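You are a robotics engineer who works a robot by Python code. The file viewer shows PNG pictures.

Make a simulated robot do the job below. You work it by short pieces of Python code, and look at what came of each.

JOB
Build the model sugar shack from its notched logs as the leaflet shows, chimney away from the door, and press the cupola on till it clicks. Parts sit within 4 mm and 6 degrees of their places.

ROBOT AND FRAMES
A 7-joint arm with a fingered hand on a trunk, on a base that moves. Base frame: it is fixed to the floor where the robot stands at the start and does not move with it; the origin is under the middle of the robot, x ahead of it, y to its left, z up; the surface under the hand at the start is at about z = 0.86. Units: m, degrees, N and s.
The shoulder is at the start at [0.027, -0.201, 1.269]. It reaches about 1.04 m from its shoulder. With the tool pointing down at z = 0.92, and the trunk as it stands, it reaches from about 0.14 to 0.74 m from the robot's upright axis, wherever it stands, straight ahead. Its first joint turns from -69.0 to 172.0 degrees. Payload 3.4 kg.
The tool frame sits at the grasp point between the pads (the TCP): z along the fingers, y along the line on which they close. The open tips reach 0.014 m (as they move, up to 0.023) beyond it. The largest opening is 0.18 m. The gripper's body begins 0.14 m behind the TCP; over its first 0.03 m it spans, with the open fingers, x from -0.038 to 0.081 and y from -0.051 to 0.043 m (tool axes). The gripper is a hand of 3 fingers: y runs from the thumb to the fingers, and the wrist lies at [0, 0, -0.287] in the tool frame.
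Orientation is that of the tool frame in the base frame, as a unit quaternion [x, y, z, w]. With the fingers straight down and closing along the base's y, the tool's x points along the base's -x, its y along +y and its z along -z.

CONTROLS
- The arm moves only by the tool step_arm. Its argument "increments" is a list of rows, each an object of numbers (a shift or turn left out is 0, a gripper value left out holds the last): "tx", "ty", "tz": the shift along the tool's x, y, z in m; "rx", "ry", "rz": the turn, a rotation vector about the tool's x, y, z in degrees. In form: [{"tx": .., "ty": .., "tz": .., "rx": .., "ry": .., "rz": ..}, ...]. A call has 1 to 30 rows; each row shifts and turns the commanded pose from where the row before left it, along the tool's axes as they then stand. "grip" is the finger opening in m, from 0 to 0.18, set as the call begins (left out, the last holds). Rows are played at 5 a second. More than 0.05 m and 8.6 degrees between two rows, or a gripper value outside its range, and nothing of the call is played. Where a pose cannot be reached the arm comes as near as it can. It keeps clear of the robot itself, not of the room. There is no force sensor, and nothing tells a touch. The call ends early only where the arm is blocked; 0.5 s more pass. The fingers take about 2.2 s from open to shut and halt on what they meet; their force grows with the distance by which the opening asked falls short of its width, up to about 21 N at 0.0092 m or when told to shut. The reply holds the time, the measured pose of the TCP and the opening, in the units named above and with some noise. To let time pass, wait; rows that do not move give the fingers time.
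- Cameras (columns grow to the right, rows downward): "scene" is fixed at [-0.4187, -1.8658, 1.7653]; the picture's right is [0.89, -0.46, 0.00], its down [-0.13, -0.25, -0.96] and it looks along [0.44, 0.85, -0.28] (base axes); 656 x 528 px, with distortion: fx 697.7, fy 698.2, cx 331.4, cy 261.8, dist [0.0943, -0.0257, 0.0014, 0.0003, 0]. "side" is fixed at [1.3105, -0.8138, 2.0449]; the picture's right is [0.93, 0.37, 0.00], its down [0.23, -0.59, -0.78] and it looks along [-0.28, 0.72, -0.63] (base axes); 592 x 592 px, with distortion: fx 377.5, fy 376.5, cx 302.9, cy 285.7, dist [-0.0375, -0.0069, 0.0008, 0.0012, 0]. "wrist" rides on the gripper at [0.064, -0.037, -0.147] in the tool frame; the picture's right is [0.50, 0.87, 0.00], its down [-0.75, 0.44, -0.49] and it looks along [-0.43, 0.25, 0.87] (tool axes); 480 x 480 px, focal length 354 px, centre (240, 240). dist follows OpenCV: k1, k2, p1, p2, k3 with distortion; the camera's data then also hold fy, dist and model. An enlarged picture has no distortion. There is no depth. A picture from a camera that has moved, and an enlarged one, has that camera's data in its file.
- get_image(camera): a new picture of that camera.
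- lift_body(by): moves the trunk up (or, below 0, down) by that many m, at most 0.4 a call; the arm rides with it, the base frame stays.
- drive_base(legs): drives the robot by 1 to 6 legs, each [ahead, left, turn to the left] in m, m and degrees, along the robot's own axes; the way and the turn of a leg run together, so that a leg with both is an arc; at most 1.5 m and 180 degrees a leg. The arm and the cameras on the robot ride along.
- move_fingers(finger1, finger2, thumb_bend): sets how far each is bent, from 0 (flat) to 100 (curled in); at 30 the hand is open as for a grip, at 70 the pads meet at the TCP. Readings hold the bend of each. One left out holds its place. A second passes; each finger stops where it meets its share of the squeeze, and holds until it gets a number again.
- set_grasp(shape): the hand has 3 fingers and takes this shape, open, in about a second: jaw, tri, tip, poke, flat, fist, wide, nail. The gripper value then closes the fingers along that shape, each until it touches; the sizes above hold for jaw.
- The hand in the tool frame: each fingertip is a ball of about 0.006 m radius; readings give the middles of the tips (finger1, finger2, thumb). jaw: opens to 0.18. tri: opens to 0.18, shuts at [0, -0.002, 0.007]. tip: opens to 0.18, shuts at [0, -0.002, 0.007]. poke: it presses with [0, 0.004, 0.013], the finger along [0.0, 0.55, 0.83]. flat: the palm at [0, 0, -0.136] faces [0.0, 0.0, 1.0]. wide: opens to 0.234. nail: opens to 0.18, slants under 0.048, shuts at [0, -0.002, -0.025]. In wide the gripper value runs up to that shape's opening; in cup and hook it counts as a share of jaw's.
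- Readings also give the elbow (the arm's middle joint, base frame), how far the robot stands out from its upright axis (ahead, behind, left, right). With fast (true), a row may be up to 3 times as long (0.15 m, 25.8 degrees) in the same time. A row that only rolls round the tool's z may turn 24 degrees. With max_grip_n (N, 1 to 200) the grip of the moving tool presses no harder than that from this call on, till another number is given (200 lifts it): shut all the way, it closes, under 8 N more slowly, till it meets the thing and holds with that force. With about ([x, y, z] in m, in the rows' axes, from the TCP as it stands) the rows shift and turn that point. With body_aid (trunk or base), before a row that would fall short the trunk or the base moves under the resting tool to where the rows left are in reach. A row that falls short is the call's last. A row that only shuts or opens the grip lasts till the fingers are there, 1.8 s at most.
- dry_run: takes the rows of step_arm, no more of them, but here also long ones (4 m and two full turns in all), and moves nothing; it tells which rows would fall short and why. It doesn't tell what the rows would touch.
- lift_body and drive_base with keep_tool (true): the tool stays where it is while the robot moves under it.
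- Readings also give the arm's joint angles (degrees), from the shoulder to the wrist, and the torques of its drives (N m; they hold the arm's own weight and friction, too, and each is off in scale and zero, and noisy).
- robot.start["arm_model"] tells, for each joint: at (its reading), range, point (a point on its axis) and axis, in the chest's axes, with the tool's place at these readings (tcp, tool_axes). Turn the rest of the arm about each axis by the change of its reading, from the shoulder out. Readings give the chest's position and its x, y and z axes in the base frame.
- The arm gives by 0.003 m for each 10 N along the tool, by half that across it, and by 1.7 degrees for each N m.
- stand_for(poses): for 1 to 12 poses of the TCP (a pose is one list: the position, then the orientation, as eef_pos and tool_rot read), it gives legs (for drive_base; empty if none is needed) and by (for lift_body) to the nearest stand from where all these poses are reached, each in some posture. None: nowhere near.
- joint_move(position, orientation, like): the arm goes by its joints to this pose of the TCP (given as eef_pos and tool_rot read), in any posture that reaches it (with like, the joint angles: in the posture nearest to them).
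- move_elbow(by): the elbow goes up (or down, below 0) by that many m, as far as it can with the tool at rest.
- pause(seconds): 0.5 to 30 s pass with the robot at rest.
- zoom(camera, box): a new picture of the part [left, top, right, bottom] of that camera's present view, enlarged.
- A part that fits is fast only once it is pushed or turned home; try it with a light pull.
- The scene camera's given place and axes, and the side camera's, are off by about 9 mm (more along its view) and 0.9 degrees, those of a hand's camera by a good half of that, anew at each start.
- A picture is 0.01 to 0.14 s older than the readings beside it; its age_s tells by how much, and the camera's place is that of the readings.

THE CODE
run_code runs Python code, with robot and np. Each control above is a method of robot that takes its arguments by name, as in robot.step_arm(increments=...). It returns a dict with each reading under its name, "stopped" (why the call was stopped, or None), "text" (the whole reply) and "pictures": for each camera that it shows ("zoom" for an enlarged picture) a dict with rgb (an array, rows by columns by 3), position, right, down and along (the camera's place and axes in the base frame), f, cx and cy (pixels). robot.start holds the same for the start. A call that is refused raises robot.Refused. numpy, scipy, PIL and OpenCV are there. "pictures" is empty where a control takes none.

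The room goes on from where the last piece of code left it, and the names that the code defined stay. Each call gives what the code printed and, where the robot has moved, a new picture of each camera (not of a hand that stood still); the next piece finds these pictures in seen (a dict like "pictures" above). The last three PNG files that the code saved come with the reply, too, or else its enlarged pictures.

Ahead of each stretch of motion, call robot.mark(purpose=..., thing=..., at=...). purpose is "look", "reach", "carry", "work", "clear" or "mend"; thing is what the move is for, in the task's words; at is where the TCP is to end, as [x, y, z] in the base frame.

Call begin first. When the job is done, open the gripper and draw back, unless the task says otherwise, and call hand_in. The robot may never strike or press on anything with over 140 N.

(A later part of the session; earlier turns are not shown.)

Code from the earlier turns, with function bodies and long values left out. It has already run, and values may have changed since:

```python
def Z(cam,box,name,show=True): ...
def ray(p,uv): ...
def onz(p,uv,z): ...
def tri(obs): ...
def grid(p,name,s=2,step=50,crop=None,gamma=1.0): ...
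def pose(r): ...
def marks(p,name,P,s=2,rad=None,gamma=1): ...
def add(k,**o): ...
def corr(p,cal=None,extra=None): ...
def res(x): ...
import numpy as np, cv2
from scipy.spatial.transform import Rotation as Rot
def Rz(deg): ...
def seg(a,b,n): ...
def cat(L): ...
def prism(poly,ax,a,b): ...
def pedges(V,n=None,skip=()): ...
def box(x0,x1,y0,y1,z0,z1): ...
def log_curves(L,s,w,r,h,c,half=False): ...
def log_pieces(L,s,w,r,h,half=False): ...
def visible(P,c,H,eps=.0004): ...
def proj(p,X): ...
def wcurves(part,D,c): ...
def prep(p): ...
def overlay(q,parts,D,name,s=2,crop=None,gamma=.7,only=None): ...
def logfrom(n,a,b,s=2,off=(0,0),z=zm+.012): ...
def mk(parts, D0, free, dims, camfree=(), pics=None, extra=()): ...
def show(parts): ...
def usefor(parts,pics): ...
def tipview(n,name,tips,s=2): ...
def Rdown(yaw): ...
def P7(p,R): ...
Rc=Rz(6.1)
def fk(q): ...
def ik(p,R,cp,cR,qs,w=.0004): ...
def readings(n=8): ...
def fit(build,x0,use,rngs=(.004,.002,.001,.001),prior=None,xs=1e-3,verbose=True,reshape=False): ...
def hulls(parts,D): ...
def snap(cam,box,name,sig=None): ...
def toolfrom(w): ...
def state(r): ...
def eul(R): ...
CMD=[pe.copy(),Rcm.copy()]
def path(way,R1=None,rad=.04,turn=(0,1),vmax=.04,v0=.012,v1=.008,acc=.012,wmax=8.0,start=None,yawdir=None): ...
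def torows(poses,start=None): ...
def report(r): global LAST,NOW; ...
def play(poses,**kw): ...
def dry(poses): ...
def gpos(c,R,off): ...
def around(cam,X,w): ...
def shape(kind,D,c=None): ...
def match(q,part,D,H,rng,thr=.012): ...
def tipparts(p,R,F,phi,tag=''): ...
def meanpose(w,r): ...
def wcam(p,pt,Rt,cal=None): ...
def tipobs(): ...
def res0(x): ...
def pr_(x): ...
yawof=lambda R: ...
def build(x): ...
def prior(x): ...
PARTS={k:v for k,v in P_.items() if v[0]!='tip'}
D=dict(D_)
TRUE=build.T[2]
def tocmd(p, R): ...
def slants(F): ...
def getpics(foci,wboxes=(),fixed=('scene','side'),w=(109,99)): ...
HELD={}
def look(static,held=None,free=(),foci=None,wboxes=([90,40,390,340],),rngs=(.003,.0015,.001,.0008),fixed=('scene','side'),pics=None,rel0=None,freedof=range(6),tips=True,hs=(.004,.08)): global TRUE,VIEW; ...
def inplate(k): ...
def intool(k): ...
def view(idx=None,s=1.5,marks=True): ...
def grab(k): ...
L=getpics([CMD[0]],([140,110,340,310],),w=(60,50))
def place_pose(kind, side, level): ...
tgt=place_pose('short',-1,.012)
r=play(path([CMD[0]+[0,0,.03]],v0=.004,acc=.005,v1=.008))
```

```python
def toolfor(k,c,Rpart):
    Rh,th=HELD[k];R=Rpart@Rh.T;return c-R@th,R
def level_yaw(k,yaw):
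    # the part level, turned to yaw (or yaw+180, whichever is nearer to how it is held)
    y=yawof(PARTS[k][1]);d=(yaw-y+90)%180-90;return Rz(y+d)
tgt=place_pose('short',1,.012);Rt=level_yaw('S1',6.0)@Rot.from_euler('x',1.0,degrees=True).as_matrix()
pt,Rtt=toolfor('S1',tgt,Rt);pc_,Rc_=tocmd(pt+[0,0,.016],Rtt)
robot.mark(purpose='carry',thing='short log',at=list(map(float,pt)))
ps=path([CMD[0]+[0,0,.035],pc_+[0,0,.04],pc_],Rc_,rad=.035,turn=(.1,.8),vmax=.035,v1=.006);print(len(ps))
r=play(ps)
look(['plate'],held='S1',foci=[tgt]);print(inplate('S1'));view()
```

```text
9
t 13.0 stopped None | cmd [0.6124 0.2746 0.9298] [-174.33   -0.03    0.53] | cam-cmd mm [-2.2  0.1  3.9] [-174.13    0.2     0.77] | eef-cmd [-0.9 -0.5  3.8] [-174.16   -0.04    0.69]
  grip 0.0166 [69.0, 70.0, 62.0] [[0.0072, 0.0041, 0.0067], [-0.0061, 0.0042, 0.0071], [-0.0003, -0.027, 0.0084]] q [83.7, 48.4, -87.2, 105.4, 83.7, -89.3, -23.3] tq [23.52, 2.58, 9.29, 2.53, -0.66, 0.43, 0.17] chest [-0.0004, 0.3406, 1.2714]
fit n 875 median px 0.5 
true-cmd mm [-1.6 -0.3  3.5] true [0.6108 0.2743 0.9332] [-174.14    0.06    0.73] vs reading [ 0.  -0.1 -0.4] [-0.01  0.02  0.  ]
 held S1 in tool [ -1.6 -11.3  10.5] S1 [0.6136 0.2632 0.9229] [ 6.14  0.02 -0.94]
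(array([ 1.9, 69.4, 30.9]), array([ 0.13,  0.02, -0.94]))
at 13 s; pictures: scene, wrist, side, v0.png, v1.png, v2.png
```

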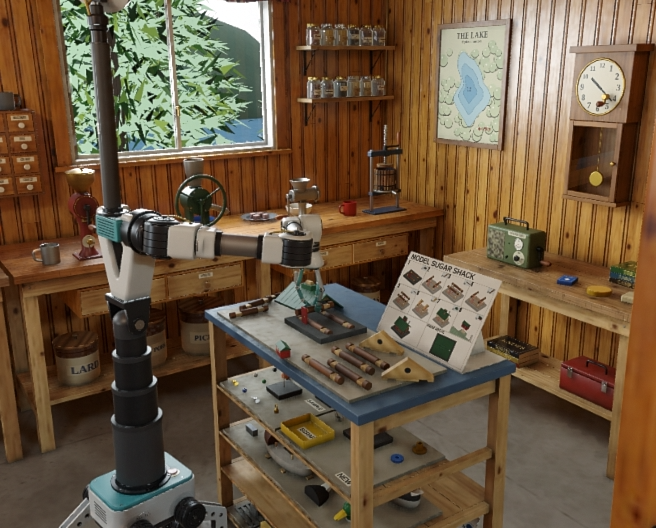

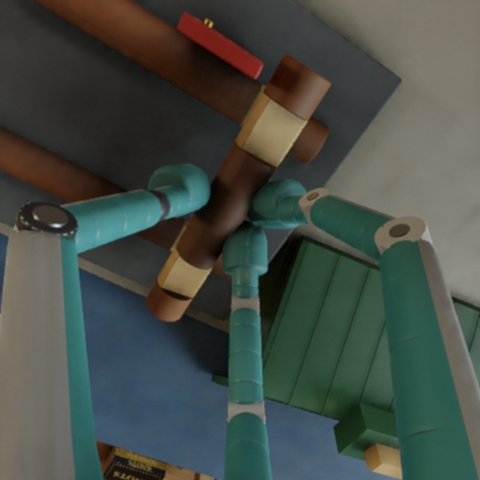

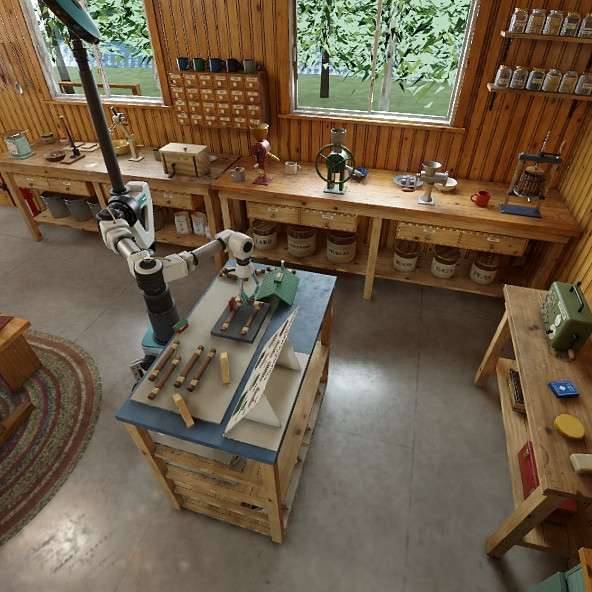

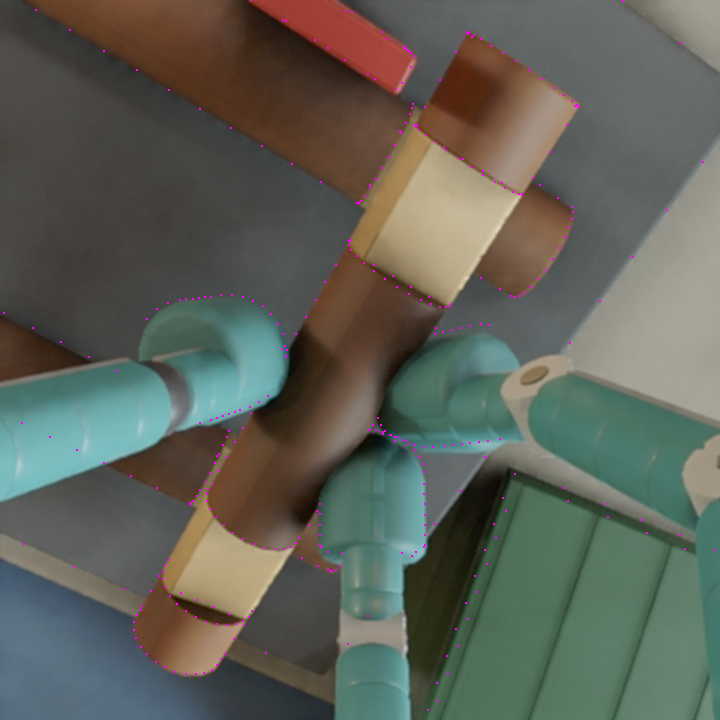

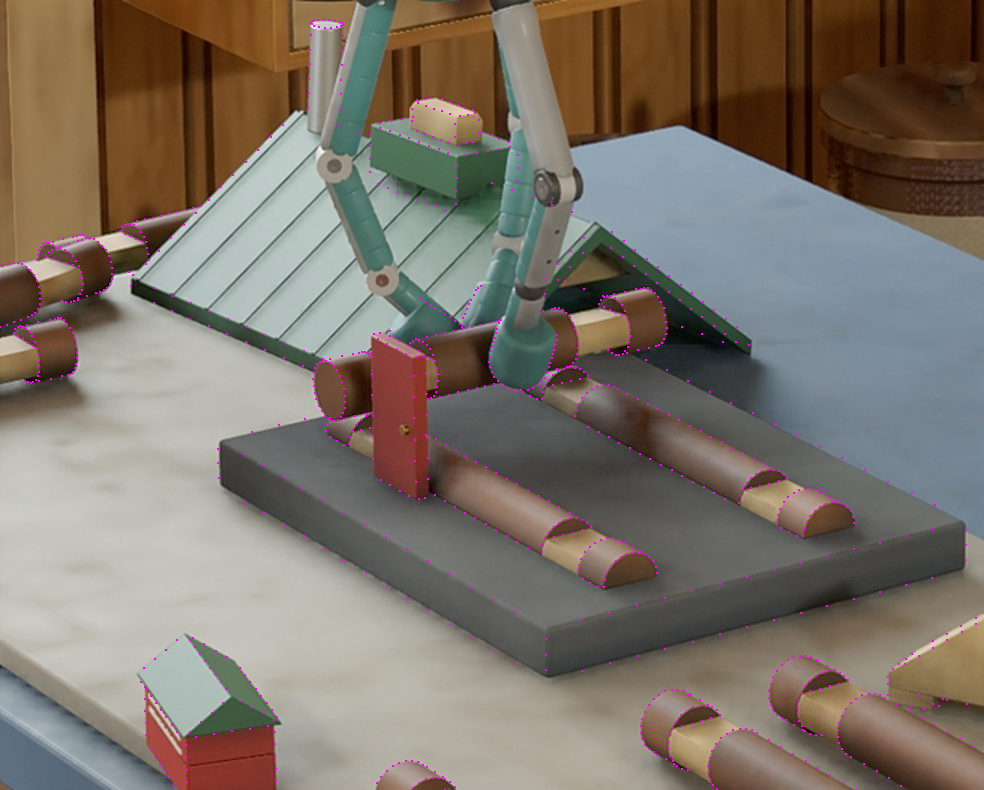

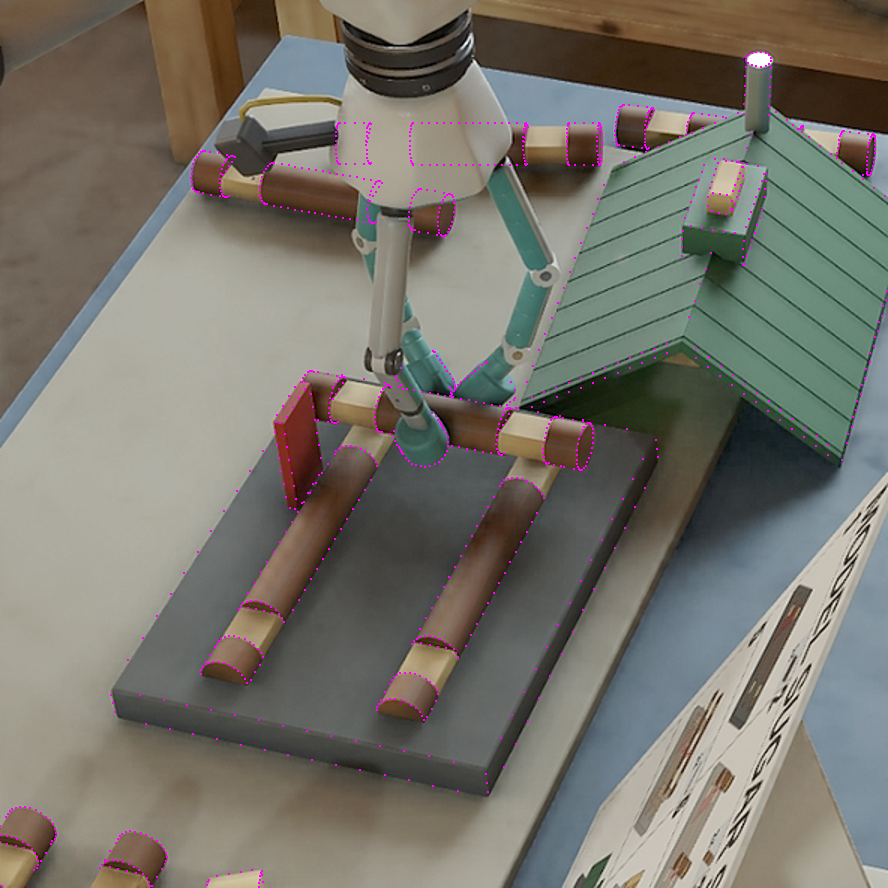

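```python
def lower(k,tgt,dz,Rt=None,vmax=.008,**kw):
    Rt=PARTS[k][1] if Rt is None else Rt
    pt,Rtt=toolfor(k,tgt+[0,0,dz],Rt);pc_,Rc_=tocmd(pt,Rtt)
    mid=np.r_[pc_[:2],CMD[0][2]+(pc_[2]-CMD[0][2])*.35]
    return play(path([mid,pc_],Rc_,rad=.003,turn=(0,.5),v0=.004,v1=.003,acc=.003,vmax=vmax),**kw)
r=lower('S1',tgt,.005,level_yaw('S1',6.0)@Rot.from_euler('x',-.9,degrees=True).as_matrix())
look(['plate'],held='S1',foci=[tgt]);print(inplate('S1'))
```

```text
t 14.2 stopped None | cmd [0.6105 0.275  0.9159] [-174.47   -0.02    0.49] | cam-cmd mm [-3.1 -1.3  3. ] [-174.23    0.1     0.76] | eef-cmd [-1.1 -2.3  1.6] [-174.27   -0.03    0.69]
  grip 0.0166 [69.0, 70.0, 62.0] [[0.0072, 0.0041, 0.0067], [-0.0061, 0.0042, 0.0071], [-0.0003, -0.027, 0.0084]] q [82.2, 48.5, -87.7, 105.6, 82.3, -88.0, -23.1] tq [23.02, 1.96, 8.58, 3.05, -0.82, 0.27, 0.17] chest [-0.0004, 0.3407, 1.2714]
fit n 883 median px 0.52 
true-cmd mm [-1.8 -1.1  1.8] true [0.6087 0.2739 0.9177] [-174.22    0.04    0.75] vs reading [ 0.3  0.6 -0.5] [-0.03 -0.01  0.03]
 held S1 in tool [ -1.6 -11.4  10.2] S1 [0.6114 0.2626 0.9076] [ 6.    0.24 -3.92]
(array([-0.4, 69.1, 15.6]), array([-0.01,  0.24, -3.92]))
at 14 s; pictures: scene, wrist, side, 093_zoom.png, 094_zoom.png, 095_zoom.png
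```

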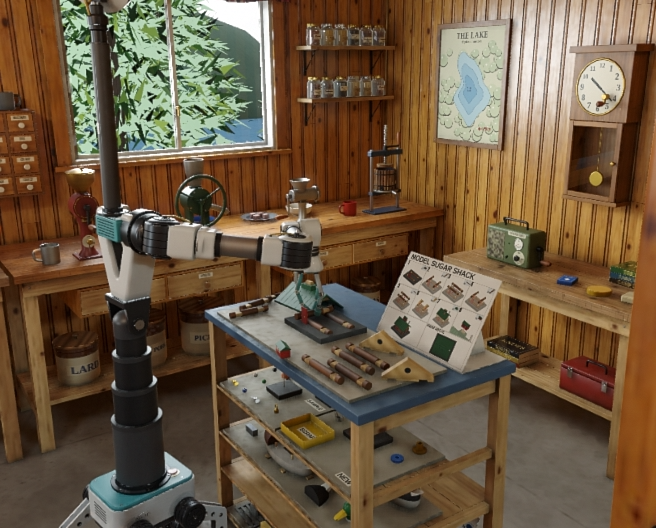

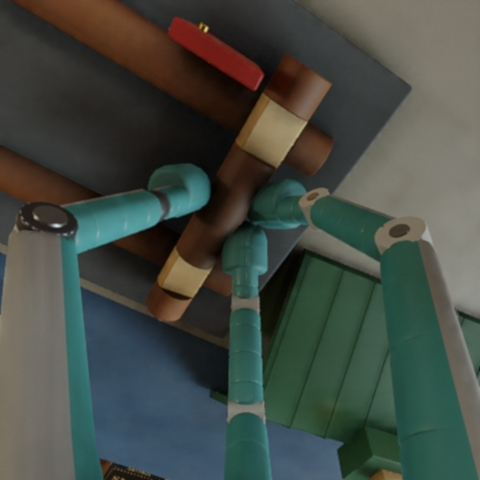

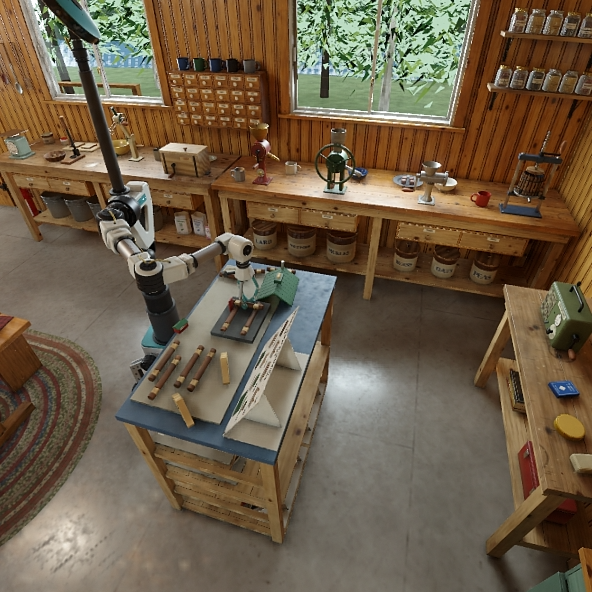

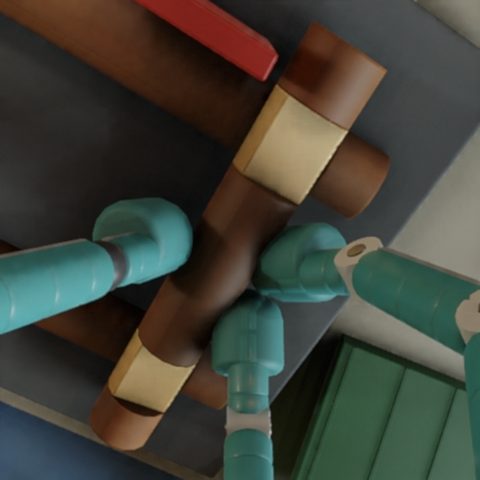

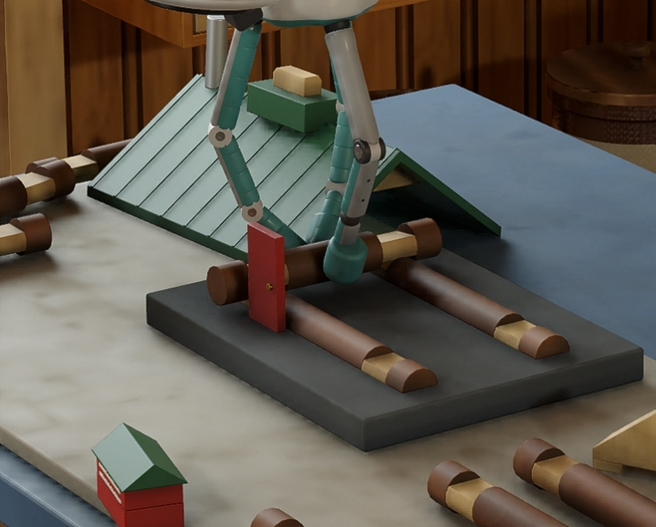

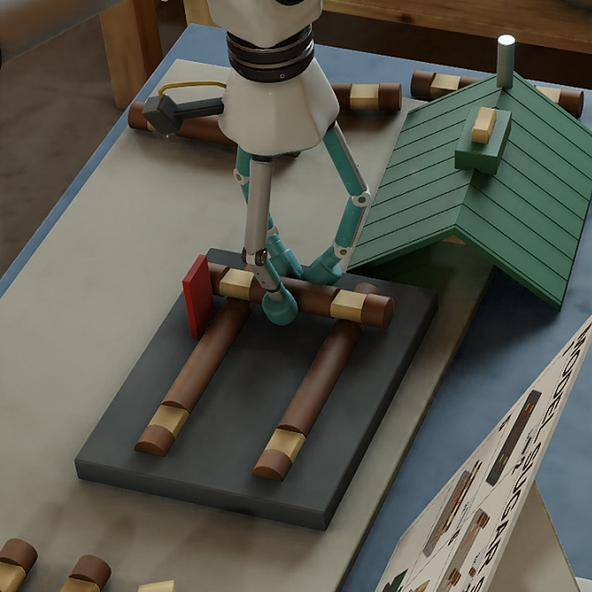

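```python
r=lower('S1',tgt,0.0002)
look(['plate'],held='S1',foci=[tgt]);print(inplate('S1'))
robot.mark(purpose='clear',thing='short log',at=list(map(float,CMD[0]+[0,0,.05])))
r=robot.move_fingers(finger1=63,finger2=63,thumb_bend=58);report(r)
HELD.pop('S1');look(['plate'],free=['S1'],foci=[tgt],wboxes=([140,40,340,240],[120,170,290,340]));print(inplate('S1'));view([1,3])
```

```text
t 14.9 stopped None | cmd [0.6108 0.276  0.9125] [-174.47   -0.02    0.49] | cam-cmd mm [-2.2 -1.1  3.2] [-174.32    0.14    0.74] | eef-cmd [-1.1 -0.9  2.5] [-174.27   -0.03    0.69]
  grip 0.0166 [69.0, 70.0, 62.0] [[0.0072, 0.0041, 0.0067], [-0.0061, 0.0042, 0.0071], [-0.0003, -0.027, 0.0084]] q [82.0, 48.2, -87.8, 105.3, 82.1, -87.8, -23.1] tq [22.73, 1.57, 8.26, 2.05, -0.62, 0.58, 0.07] chest [-0.0008, 0.3406, 1.2715]
fit n 875 median px 0.56 
true-cmd mm [-1.9 -1.3  2.6] true [0.6089 0.2747 0.9151] [-174.26    0.05    0.72] vs reading [-0.2 -0.3 -0.3] [-0.01  0.01  0.04]
 held S1 in tool [ -1.3 -11.7   9.7] S1 [0.6115 0.2631 0.9055] [ 6.11  0.03 -5.2 ]
(array([-0.3, 69.6, 13.5]), array([ 0.1 ,  0.03, -5.2 ]))
t 16.0 stopped None | cmd [0.6108 0.276  0.9125] [-174.47   -0.02    0.49] | cam-cmd mm [-3.4 -0.3  2.1] [-174.23    0.16    0.79] | eef-cmd [-1.8  0.4  2.3] [-174.16   -0.04    0.69]
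  grip 0.0362 [63.0, 63.0, 57.0] [[0.0195, 0.0117, 0.007], [-0.0182, 0.0107, 0.0071], [-0.0003, -0.0363, 0.0071]] q [81.9, 48.2, -87.8, 105.3, 82.0, -87.8, -23.1] tq [24.34, 2.79, 9.51, 3.27, -0.66, 0.33, 0.09] chest [-0.0004, 0.3407, 1.2714]
fit n 945 median px 0.51 
true-cmd mm [-2.2 -0.8  1.3] true [0.6086 0.2752 0.9138] [-174.14    0.06    0.74] vs reading [ 0.4 -0.8 -0.9] [-0.   -0.01  0.05]
 S1 [0.6116 0.2631 0.9041] [ 5.99 -0.05 -3.04]
(array([-0.1, 69.6, 12.1]), array([-0.02, -0.05, -3.04]))
at 16 s; pictures: scene, wrist, side, v0.png, v1.png
```

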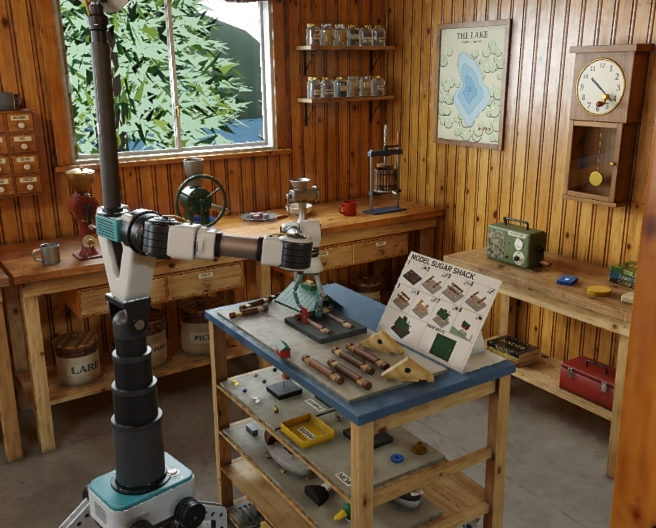

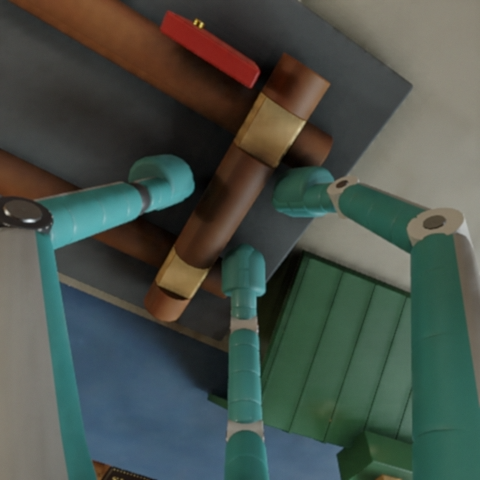

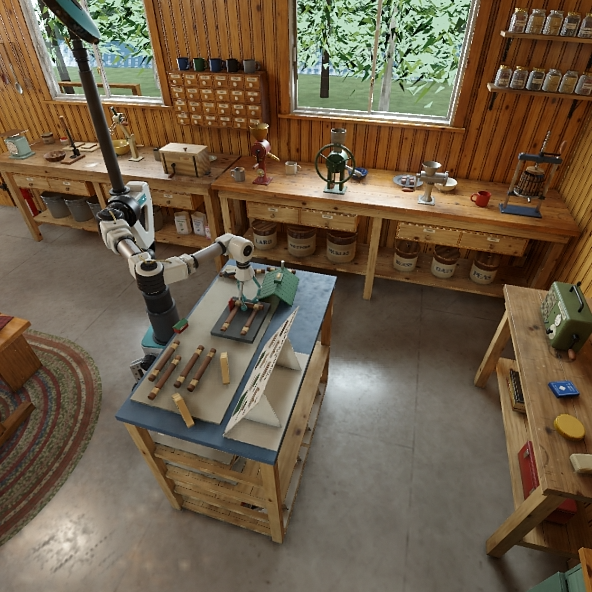

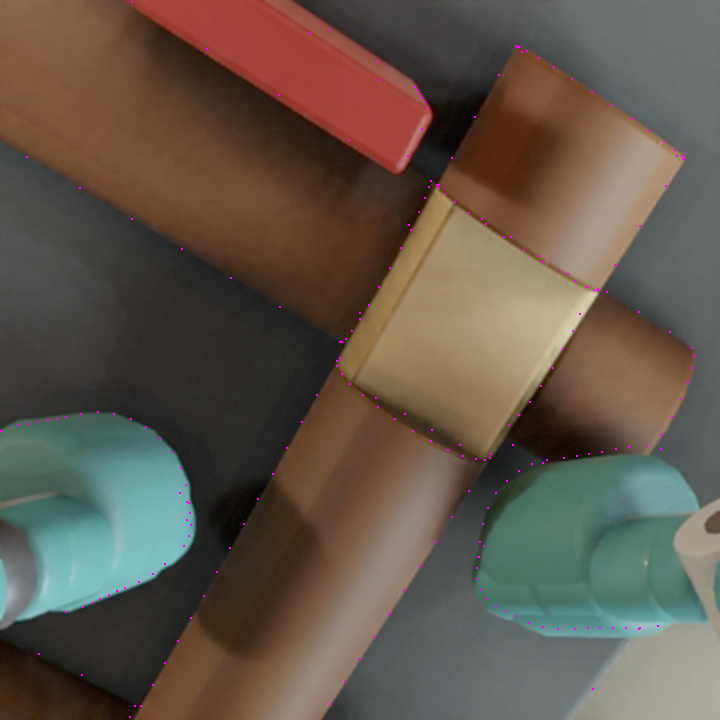

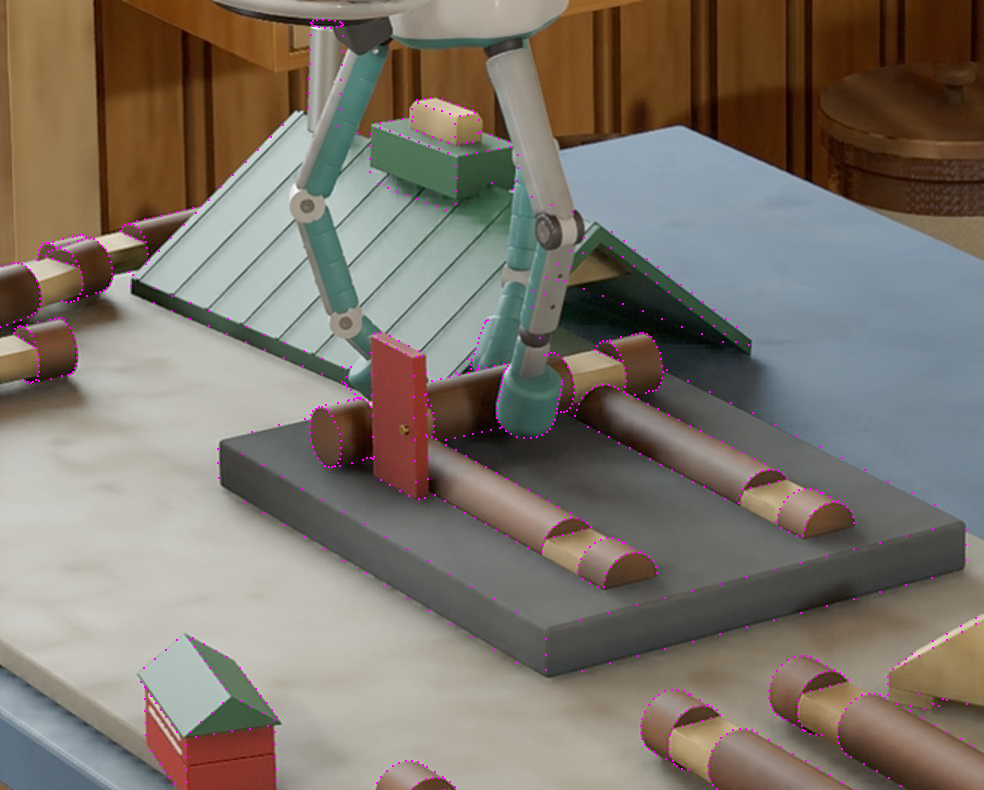

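```python
_lc0=log_curves
def log_curves(L,s,w,r,h,c,half=False):
    out=[_lc0(L,s,w,r,h,c,half)];b=np.sqrt(r*r-h*h)-.0001
    for xc in(-s/2,s/2):
        for y in(-b,b): out.append(seg([xc-w*.42,y,h],[xc+w*.42,y,h],6))
    return cat(out)
for roll in(-3,0,3):
    PARTS['S1']=('short',Rz(6)@Rot.from_euler('x',roll,degrees=True).as_matrix(),PARTS['S1'][2])
    look(['plate'],free=['S1'],pics=VIEW[2])
GOFF=[0,-.012,.009]
def reach(k,yaw,thing,off=GOFF,hover=.028,zt=None,via=(),yawdir=None,up=.05,**kw):
    Rg=Rdown(yaw);pg=gpos(PARTS[k][2],Rg,off);pc_,Rc_=tocmd(pg+[0,0,hover],Rg)
    zt=zt or max(CMD[0][2]+up,pc_[2]+.02)
    ps=path([np.r_[CMD[0][:2],zt]]+list(via)+[np.r_[pc_[:2],max(pc_[2]+.03,zt if not via else 0)],pc_],Rc_,rad=[min(.04,zt-CMD[0][2]-.028)]+[.06]*len(via)+[.05],turn=[.035,.015],v0=.008,v1=.007,yawdir=yawdir)
    t=dry(ps)
    if 'every row is in reach' not in t: raise Exception('reach')
    robot.mark(purpose='reach',thing=thing,at=list(map(float,pg)))
    return play(ps,**kw)
def descend(k,yaw,off=GOFF,**kw):
    Rg=Rdown(yaw);pg=gpos(PARTS[k][2],Rg,off);pc_,Rc_=tocmd(pg,Rg)
    mid=np.r_[pc_[:2],CMD[0][2]+(pc_[2]-CMD[0][2])*.3]
    return play(path([mid,pc_],Rc_,rad=.005,turn=(0,.4),v0=.006,v1=.004,acc=.005,vmax=.015),**kw)
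r=reach('S2',186,'short log',up=.055)
look(['S3','roof'],free=['S2'],foci=[PARTS['S2'][2]]);print(intool('S2'));view([1])
```

```text
fit n 1024 median px 0.51 
true-cmd mm [-2.2 -0.8  1.3] true [0.6087 0.2752 0.9138] [-174.14    0.06    0.74] vs reading [ 0.4 -0.8 -0.9] [ 0.   -0.    0.05]
 S1 [0.6116 0.2632 0.9041] [ 5.97 -0.02 -5.99]
fit n 1027 median px 0.53 
true-cmd mm [-2.2 -0.8  1.3] true [0.6086 0.2752 0.9138] [-174.14    0.07    0.74] vs reading [ 0.4 -0.8 -0.9] [ 0.   -0.01  0.05]
 S1 [0.6116 0.2632 0.9041] [ 5.99 -0.02 -4.01]
fit n 1027 median px 0.53 
true-cmd mm [-2.2 -0.8  1.3] true [0.6087 0.2752 0.9138] [-174.14    0.07    0.74] vs reading [ 0.4 -0.8 -0.9] [ 0.   -0.01  0.05]
 S1 [0.6116 0.2632 0.9041] [ 6.   -0.03 -3.21]
11 rows; dry: every row is in reach
fingertips at the last pose, as now bent (base frame): [[0.414, 0.468, 0.914], [0.452, 0.472, 0.914], [0.438, 0.423, 0.914]]
t 18.7 stopped None | cmd [0.4351 0.4593 0.9198] [-174.32   -0.09   -0.25] | cam-cmd mm [-1.3  0.5  2.9] [-174.2    -0.21   -0.2 ] | eef-cmd [-0.1  0.   0.9] [-174.38   -0.22   -0.13]
  grip 0.0362 [63.0, 63.0, 57.0] [[0.0195, 0.0117, 0.007], [-0.0198, 0.0111, 0.0065], [-0.0003, -0.0363, 0.0071]] q [82.4, 29.5, -90.1, 121.2, 81.1, -90.2, 11.5] tq [22.81, 1.28, 8.73, 3.28, -0.75, 0.47, 0.19] chest [-0.0023, 0.3414, 1.2694]
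fit n 1092 median px 0.41 
true-cmd mm [-0.7  0.3  2.2] true [0.4344 0.4595 0.922 ] [-174.31   -0.24   -0.18] vs reading [-0.  -0.   0.3] [ 0.01  0.03 -0.02]
 S2 [0.4342 0.4464 0.8841] [ 5.89 -0.08 -3.79]
[  1.3 -13.2  37.9]
at 19 s; pictures: scene, wrist, side, v0.png
```

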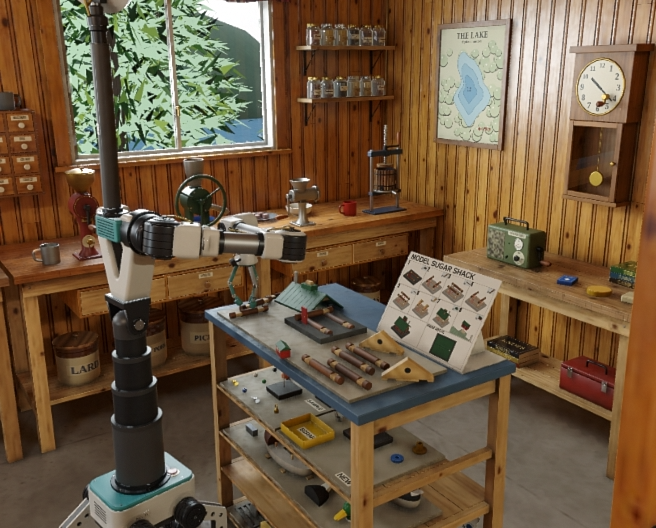

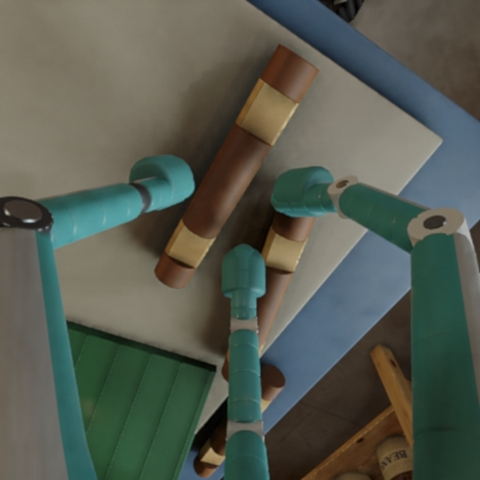

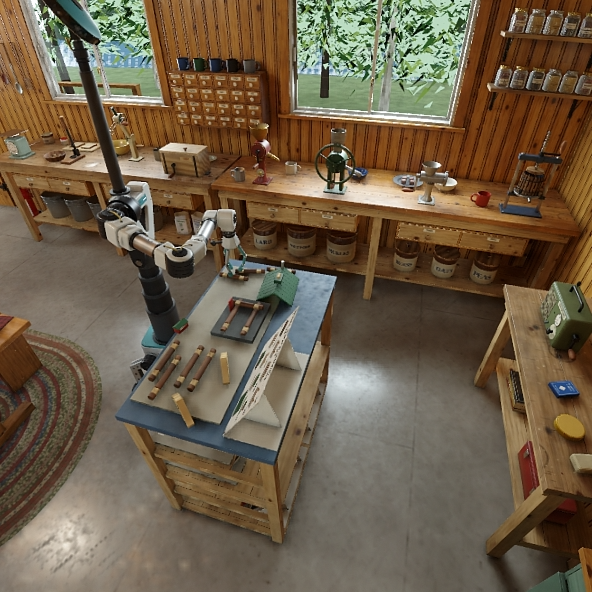

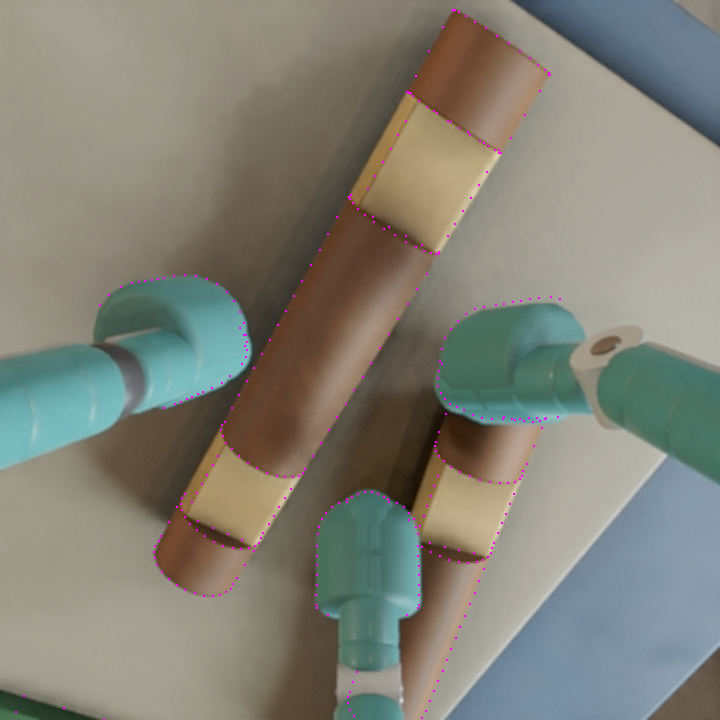

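```python
SB=[.0103]
def log_curves(L,s,w,r,h,c,half=False):
    out=[_lc0(L,s,w,r,h,c,half)];b=SB[0]
    for xc in(-s/2,s/2):
        for y in(-b,b): out.append(seg([xc-w*.42,y,h],[xc+w*.42,y,h],6))
    return cat(out)
for b_ in(.0092,.0096,.0100):
    SB[0]=b_;PARTS['S2']=('short',Rz(6),PARTS['S2'][2]);look(['S3','roof'],free=['S2'],pics=VIEW[2])
SB[0]=.0096
PARTS['S2']=('short',Rz(6),PARTS['S2'][2])
r=descend('S2',186)
look(['S3','roof','S2'],foci=[PARTS['S2'][2]]);o=intool('S2');print(o)
assert abs(o[1]+12)<2 and 7<o[2]<11
grab('S2')
r=robot.move_fingers(finger1=69,finger2=69,thumb_bend=63.5);report(r)
look(['S3','roof'],held='S2',foci=[CMD[0]]);view([1])
```

```text
fit n 1083 median px 0.36 
true-cmd mm [-0.7  0.4  2.1] true [0.4344 0.4597 0.9219] [-174.31   -0.24   -0.17] vs reading [-0.   0.2  0.2] [ 0.01  0.02 -0.02]
 S2 [0.4342 0.4465 0.8841] [ 5.9  -0.03  1.18]
fit n 1084 median px 0.36 
true-cmd mm [-0.7  0.4  2.2] true [0.4344 0.4597 0.9219] [-174.32   -0.24   -0.17] vs reading [-0.   0.1  0.2] [ 0.01  0.03 -0.02]
 S2 [0.4342 0.4465 0.8841] [ 5.89 -0.05 -0.16]
fit n 1090 median px 0.41 
true-cmd mm [-0.7  0.3  2.2] true [0.4344 0.4595 0.9219] [-174.31   -0.25   -0.17] vs reading [-0.  -0.   0.2] [ 0.01  0.03 -0.02]
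 S2 [0.4342 0.4464 0.8841] [ 5.88 -0.07 -2.49]
t 20.2 stopped None | cmd [0.4337 0.4581 0.8909] [-174.01    0.16   -0.08] | cam-cmd mm [-2.5  1.1  2.2] [-174.16    0.05    0.02] | eef-cmd [-1.3 -1.1  0.8] [-174.38    0.12   -0.11]
  grip 0.0362 [63.0, 63.0, 57.0] [[0.0195, 0.0117, 0.007], [-0.0198, 0.0111, 0.0065], [-0.0003, -0.0363, 0.0071]] q [79.9, 29.5, -92.3, 121.0, 77.1, -88.6, 11.7] tq [22.5, 0.21, 8.13, 3.39, -0.68, 0.42, 0.21] chest [-0.0023, 0.3413, 1.2694]
fit n 717 median px 0.45 
true-cmd mm [-1.9 -0.7  1.6] true [0.4318 0.4574 0.8925] [-174.24    0.06   -0.04] vs reading [ 0.  -0.7  0.1] [-0.01  0.02  0.03]
[ -1.3 -11.2   8.4]
t 21.5 stopped None | cmd [0.4337 0.4581 0.8909] [-174.01    0.16   -0.08] | cam-cmd mm [-2.6  1.2  2.1] [-174.15    0.05    0.  ] | eef-cmd [-1.4 -0.9  0.7] [-174.38    0.12   -0.11]
  grip 0.0166 [69.0, 69.0, 62.0] [[0.0066, 0.0058, 0.0064], [-0.0073, 0.0051, 0.0061], [0.0006, -0.0261, 0.0078]] q [79.9, 29.5, -92.3, 121.0, 77.1, -88.6, 11.7] tq [23.58, 1.15, 8.82, 3.59, -0.62, 0.33, 0.14] chest [-0.0023, 0.3413, 1.2694]
fit n 986 median px 0.42 
true-cmd mm [-2.  -0.1  1.2] true [0.4317 0.4579 0.8921] [-174.29    0.07   -0.04] vs reading [ 0.  -0.3 -0.2] [-0.01  0.01 -0.03]
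 held S2 in tool [ -1.2 -10.8   7.4] S2 [0.434  0.4474 0.8847] [5.69 0.56 0.5 ]
at 22 s; pictures: scene, wrist, side, v0.png
```

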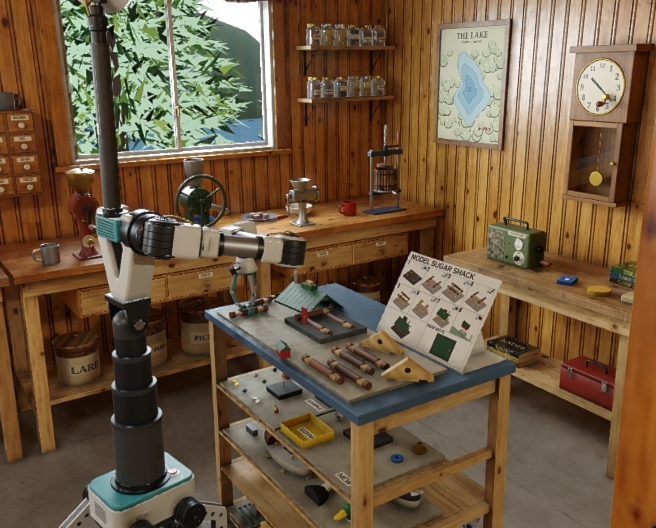

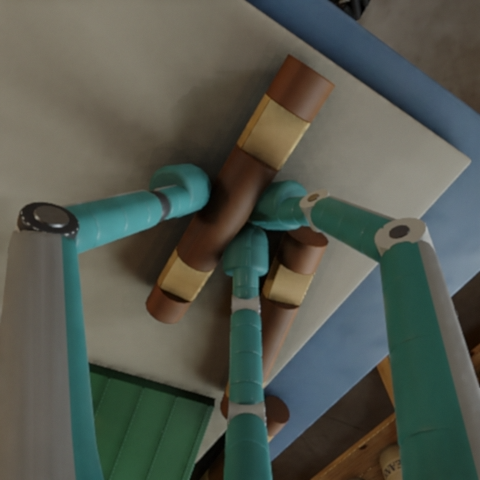

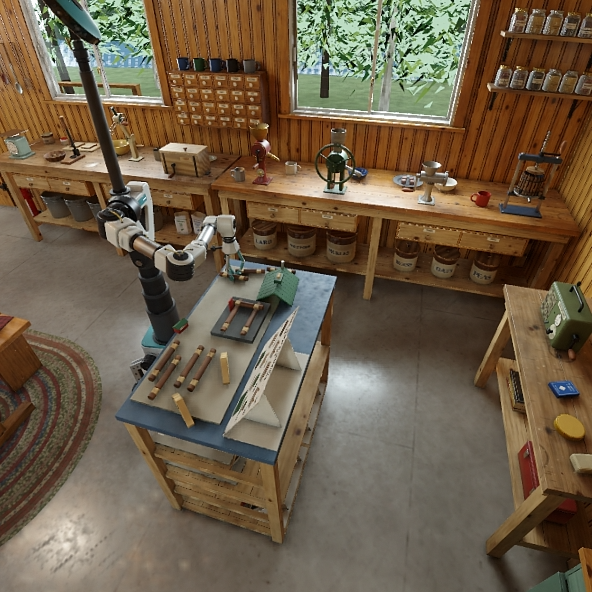

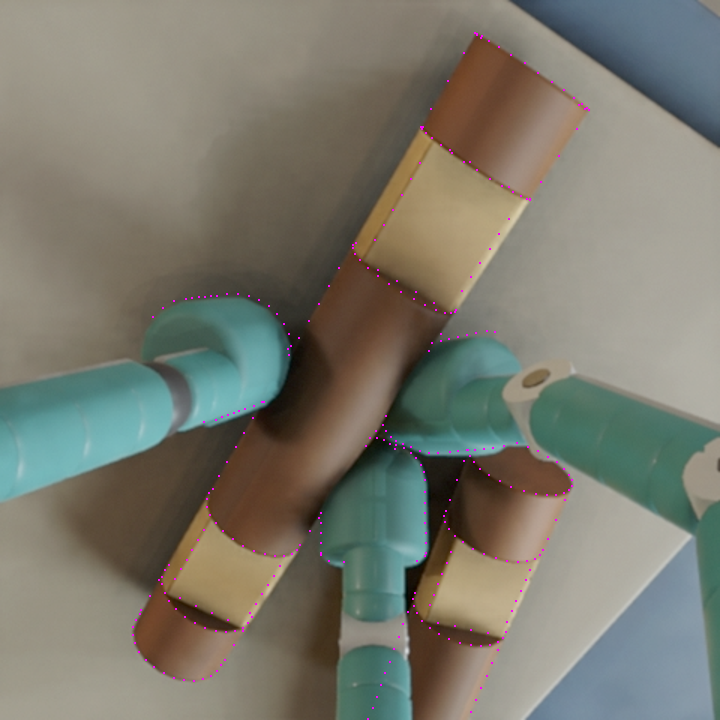

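```python
def carry(k,tgt,yaw,thing,zt,hover=.014,Rt=None,via=(),yawdir=None,vmax=.038,turn=None,rad=None):
    Rt=level_yaw(k,yaw) if Rt is None else Rt
    pt,Rtt=toolfor(k,tgt,Rt);pc_,Rc_=tocmd(pt+[0,0,hover],Rtt)
    ps=path([np.r_[CMD[0][:2],zt]]+list(via)+[np.r_[pc_[:2],zt],pc_],Rc_,rad=rad or [min(.05,zt-CMD[0][2]-.025)]+[.06]*len(via)+[min(.045,zt-pc_[2]-.012)],turn=turn or [.04,.03],v0=.005,v1=.005,acc=.009,vmax=vmax,yawdir=yawdir)
    t=dry(ps)
    if 'every row is in reach' not in t: raise Exception('reach')
    robot.mark(purpose='carry',thing=thing,at=list(map(float,pt)))
    return play(ps)
PARTS['S1']=('short',Rz(6),PARTS['S1'][2])
tgt=place_pose('short',-1,.012)
r=carry('S2',tgt,6.0,'short log',.995)
look(['plate','S1'],held='S2',foci=[tgt]);print(inplate('S2'));view([1])
```

```text
17 rows; dry: every row is in reach
fingertips at the last pose, as now bent (base frame): [[0.617, 0.139, 0.919], [0.631, 0.14, 0.919], [0.627, 0.109, 0.919]]
t 25.4 stopped None | cmd [0.6259 0.1351 0.9241] [-173.7     0.72    0.43] | cam-cmd mm [-1.5  1.   1.6] [-173.67    0.72    0.6 ] | eef-cmd [-1.4 -0.3  1.3] [-173.8     0.77    0.62]
  grip 0.0167 [70.0, 69.0, 62.0] [[0.006, 0.0041, 0.0063], [-0.0065, 0.0044, 0.0078], [0.0003, -0.0275, 0.0086]] q [82.7, 63.2, -86.8, 106.2, 83.6, -86.8, -37.6] tq [19.47, 2.82, 9.34, 2.52, -0.68, 0.47, 0.17] chest [-0.0024, 0.3386, 1.2688]
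fit n 1187 median px 0.44 
true-cmd mm [-1.1  0.4  1.1] true [0.6249 0.1355 0.9252] [-173.7     0.75    0.69] vs reading [ 0.4  0.  -0.4] [-0.08 -0.02  0.03]
 held S2 in tool [ -1.5 -11.4   7.3] S2 [0.6277 0.1243 0.9181] [5.81 1.21 0.32]
(array([  1.3, -70.2,  26.1]), array([-0.19,  1.21,  0.32]))
at 25 s; pictures: scene, wrist, side, v0.png
```

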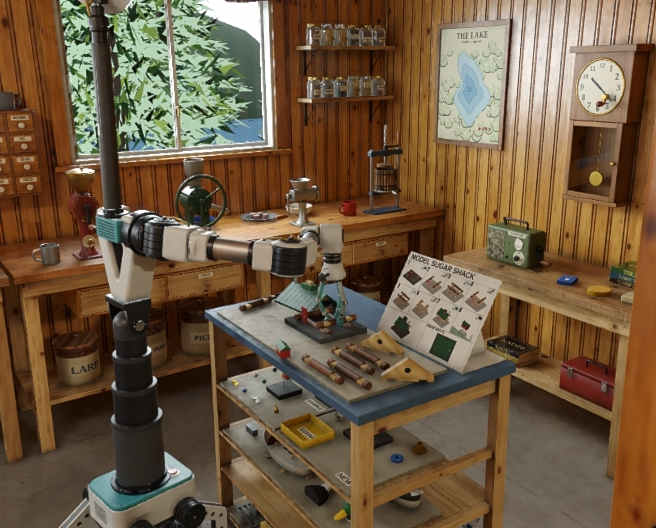

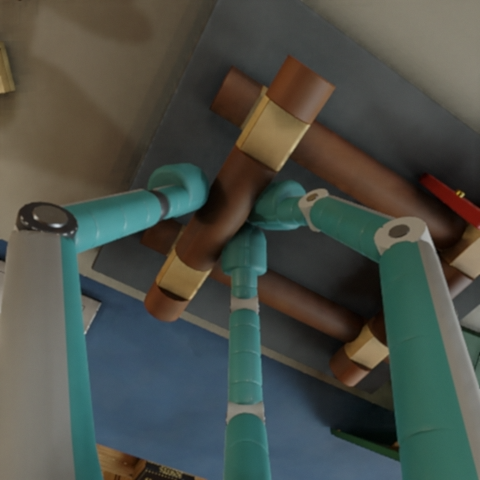

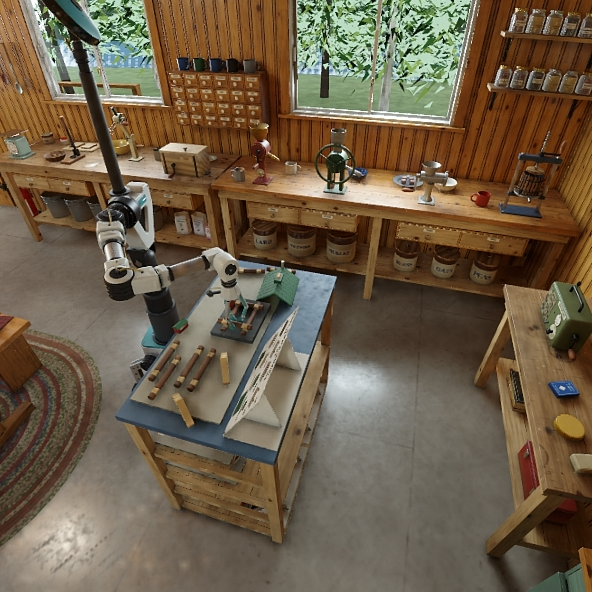

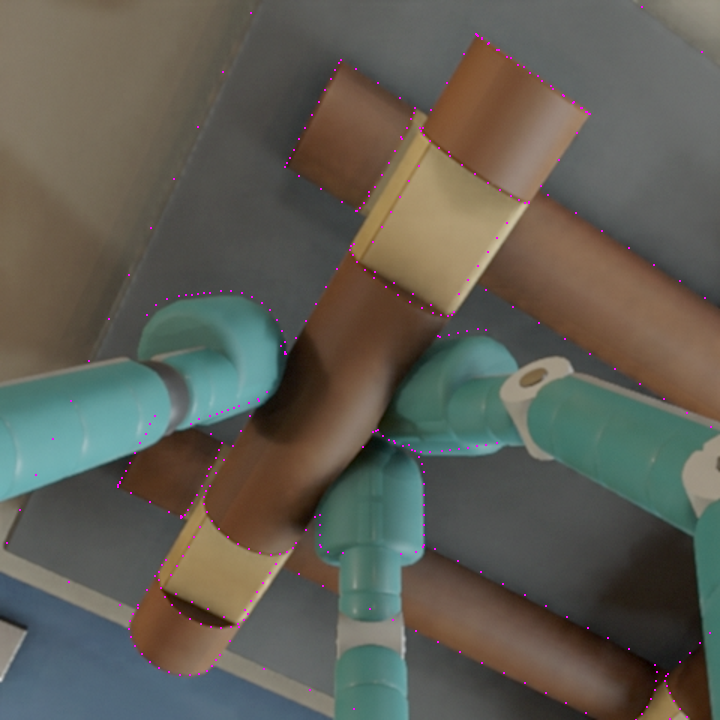

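```python
def seat(k,tgt,yaw,static,dz1=.0055,dz2=0.,tol=1.6,foci=None,fixed=('scene','side')):
    Rt=level_yaw(k,yaw)
    lower(k,tgt,dz1,Rt)
    look(static,held=k,foci=foci or [tgt],fixed=fixed);e=Rc.T@(PARTS[k][2]-tgt)*1000;print('err',e.round(1),inplate(k))
    if np.abs(e[:2]).max()>tol: return False
    lower(k,tgt,dz2)
    look(static,held=k,foci=foci or [tgt],fixed=fixed);e=Rc.T@(PARTS[k][2]-tgt)*1000;print('err',e.round(1),inplate(k))
    return np.abs(e[:2]).max()<tol and e[2]<2.5
def release(k,thing,static,f=63,th=58,foci=None):
    robot.mark(purpose='clear',thing=thing,at=list(map(float,CMD[0]+[0,0,.05])))
    r=robot.move_fingers(finger1=f,finger2=f,thumb_bend=th);report(r)
    HELD.pop(k);look(static,free=[k],foci=foci or [PARTS[k][2]]);print('placed',inplate(k))
if seat('S2',tgt,6.0,['plate','S1'],dz2=.0003): release('S2','short log',['plate','S1'])
view([1,3])
```

```text
t 26.2 stopped None | cmd [0.6244 0.1352 0.9154] [-173.5     1.92    0.76] | cam-cmd mm [-2.3 -0.5  0.4] [-173.75    1.84    0.69] | eef-cmd [-2.5 -0.4  1.4] [-173.68    1.91    0.79]
  grip 0.0167 [70.0, 69.0, 62.0] [[0.006, 0.0041, 0.0063], [-0.0065, 0.0044, 0.0078], [0.0003, -0.0275, 0.0086]] q [81.7, 63.9, -87.2, 107.6, 81.9, -85.3, -36.9] tq [20.21, 2.67, 9.78, 1.95, -0.76, 0.46, 0.15] chest [-0.0025, 0.3386, 1.2688]
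fit n 1134 median px 0.46 
true-cmd mm [-1.9 -0.4  1. ] true [0.6225 0.1348 0.9165] [-173.68    1.87    0.8 ] vs reading [0.5 0.1 0.1] [-0.05 -0.    0.04]
 held S2 in tool [ -1.5 -11.4   7.2] S2 [0.6255 0.1236 0.9095] [5.85 0.17 0.1 ]
err [-0.9 -0.7  5.4] (array([ -0.9, -70.7,  17.4]), array([-0.16,  0.17,  0.1 ]))
t 27.1 stopped None | cmd [0.6252 0.136  0.9103] [-173.5     1.92    0.76] | cam-cmd mm [-3.6  1.   2.8] [-173.66    1.83    0.74] | eef-cmd [-1.9 -0.4  2.3] [-173.68    1.91    0.79]
  grip 0.0167 [70.0, 69.0, 62.0] [[0.006, 0.0041, 0.0063], [-0.0065, 0.0044, 0.0078], [0.0003, -0.0275, 0.0086]] q [81.3, 63.7, -87.3, 107.4, 81.6, -84.9, -36.7] tq [19.36, 2.45, 9.09, 2.56, -0.59, 0.4, 0.14] chest [-0.0025, 0.3386, 1.2688]
fit n 1127 median px 0.47 
true-cmd mm [-2.4  0.3  2.2] true [0.6229 0.1364 0.9125] [-173.68    1.85    0.83] vs reading [ 0.4  0.  -0.4] [-0.07  0.01 -0.01]
 held S2 in tool [ -1.6 -11.7   7.2] S2 [0.6259 0.1248 0.9055] [5.81 0.88 0.48]
err [-0.4  0.5  1.4] (array([ -0.4, -69.5,  13.4]), array([-0.2 ,  0.88,  0.48]))
t 28.1 stopped None | cmd [0.6252 0.136  0.9103] [-173.5     1.92    0.76] | cam-cmd mm [-3.2  0.7  2.6] [-173.66    1.83    0.72] | eef-cmd [-1.5 -0.7  2.1] [-173.68    1.91    0.79]
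  grip 0.0355 [63.0, 64.0, 57.0] [[0.0189, 0.0111, 0.0078], [-0.0183, 0.0095, 0.0072], [0.0003, -0.0362, 0.0072]] q [81.2, 63.7, -87.3, 107.3, 81.6, -84.9, -36.8] tq [20.52, 3.21, 9.18, 2.59, -0.64, 0.32, 0.21] chest [-0.0026, 0.3386, 1.2688]
fit n 1185 median px 0.46 
true-cmd mm [-1.8  0.1  1.8] true [0.6234 0.1361 0.912 ] [-173.65    1.87    0.78] vs reading [ 0.5  0.1 -0.6] [-0.03 -0.    0.02]
 S2 [0.6264 0.1239 0.9042] [ 5.97  0.06 -1.6 ]
placed (array([ -0. , -70.5,  12.2]), array([-0.04,  0.06, -1.6 ]))
at 28 s; pictures: scene, wrist, side, v0.png, v1.png
```

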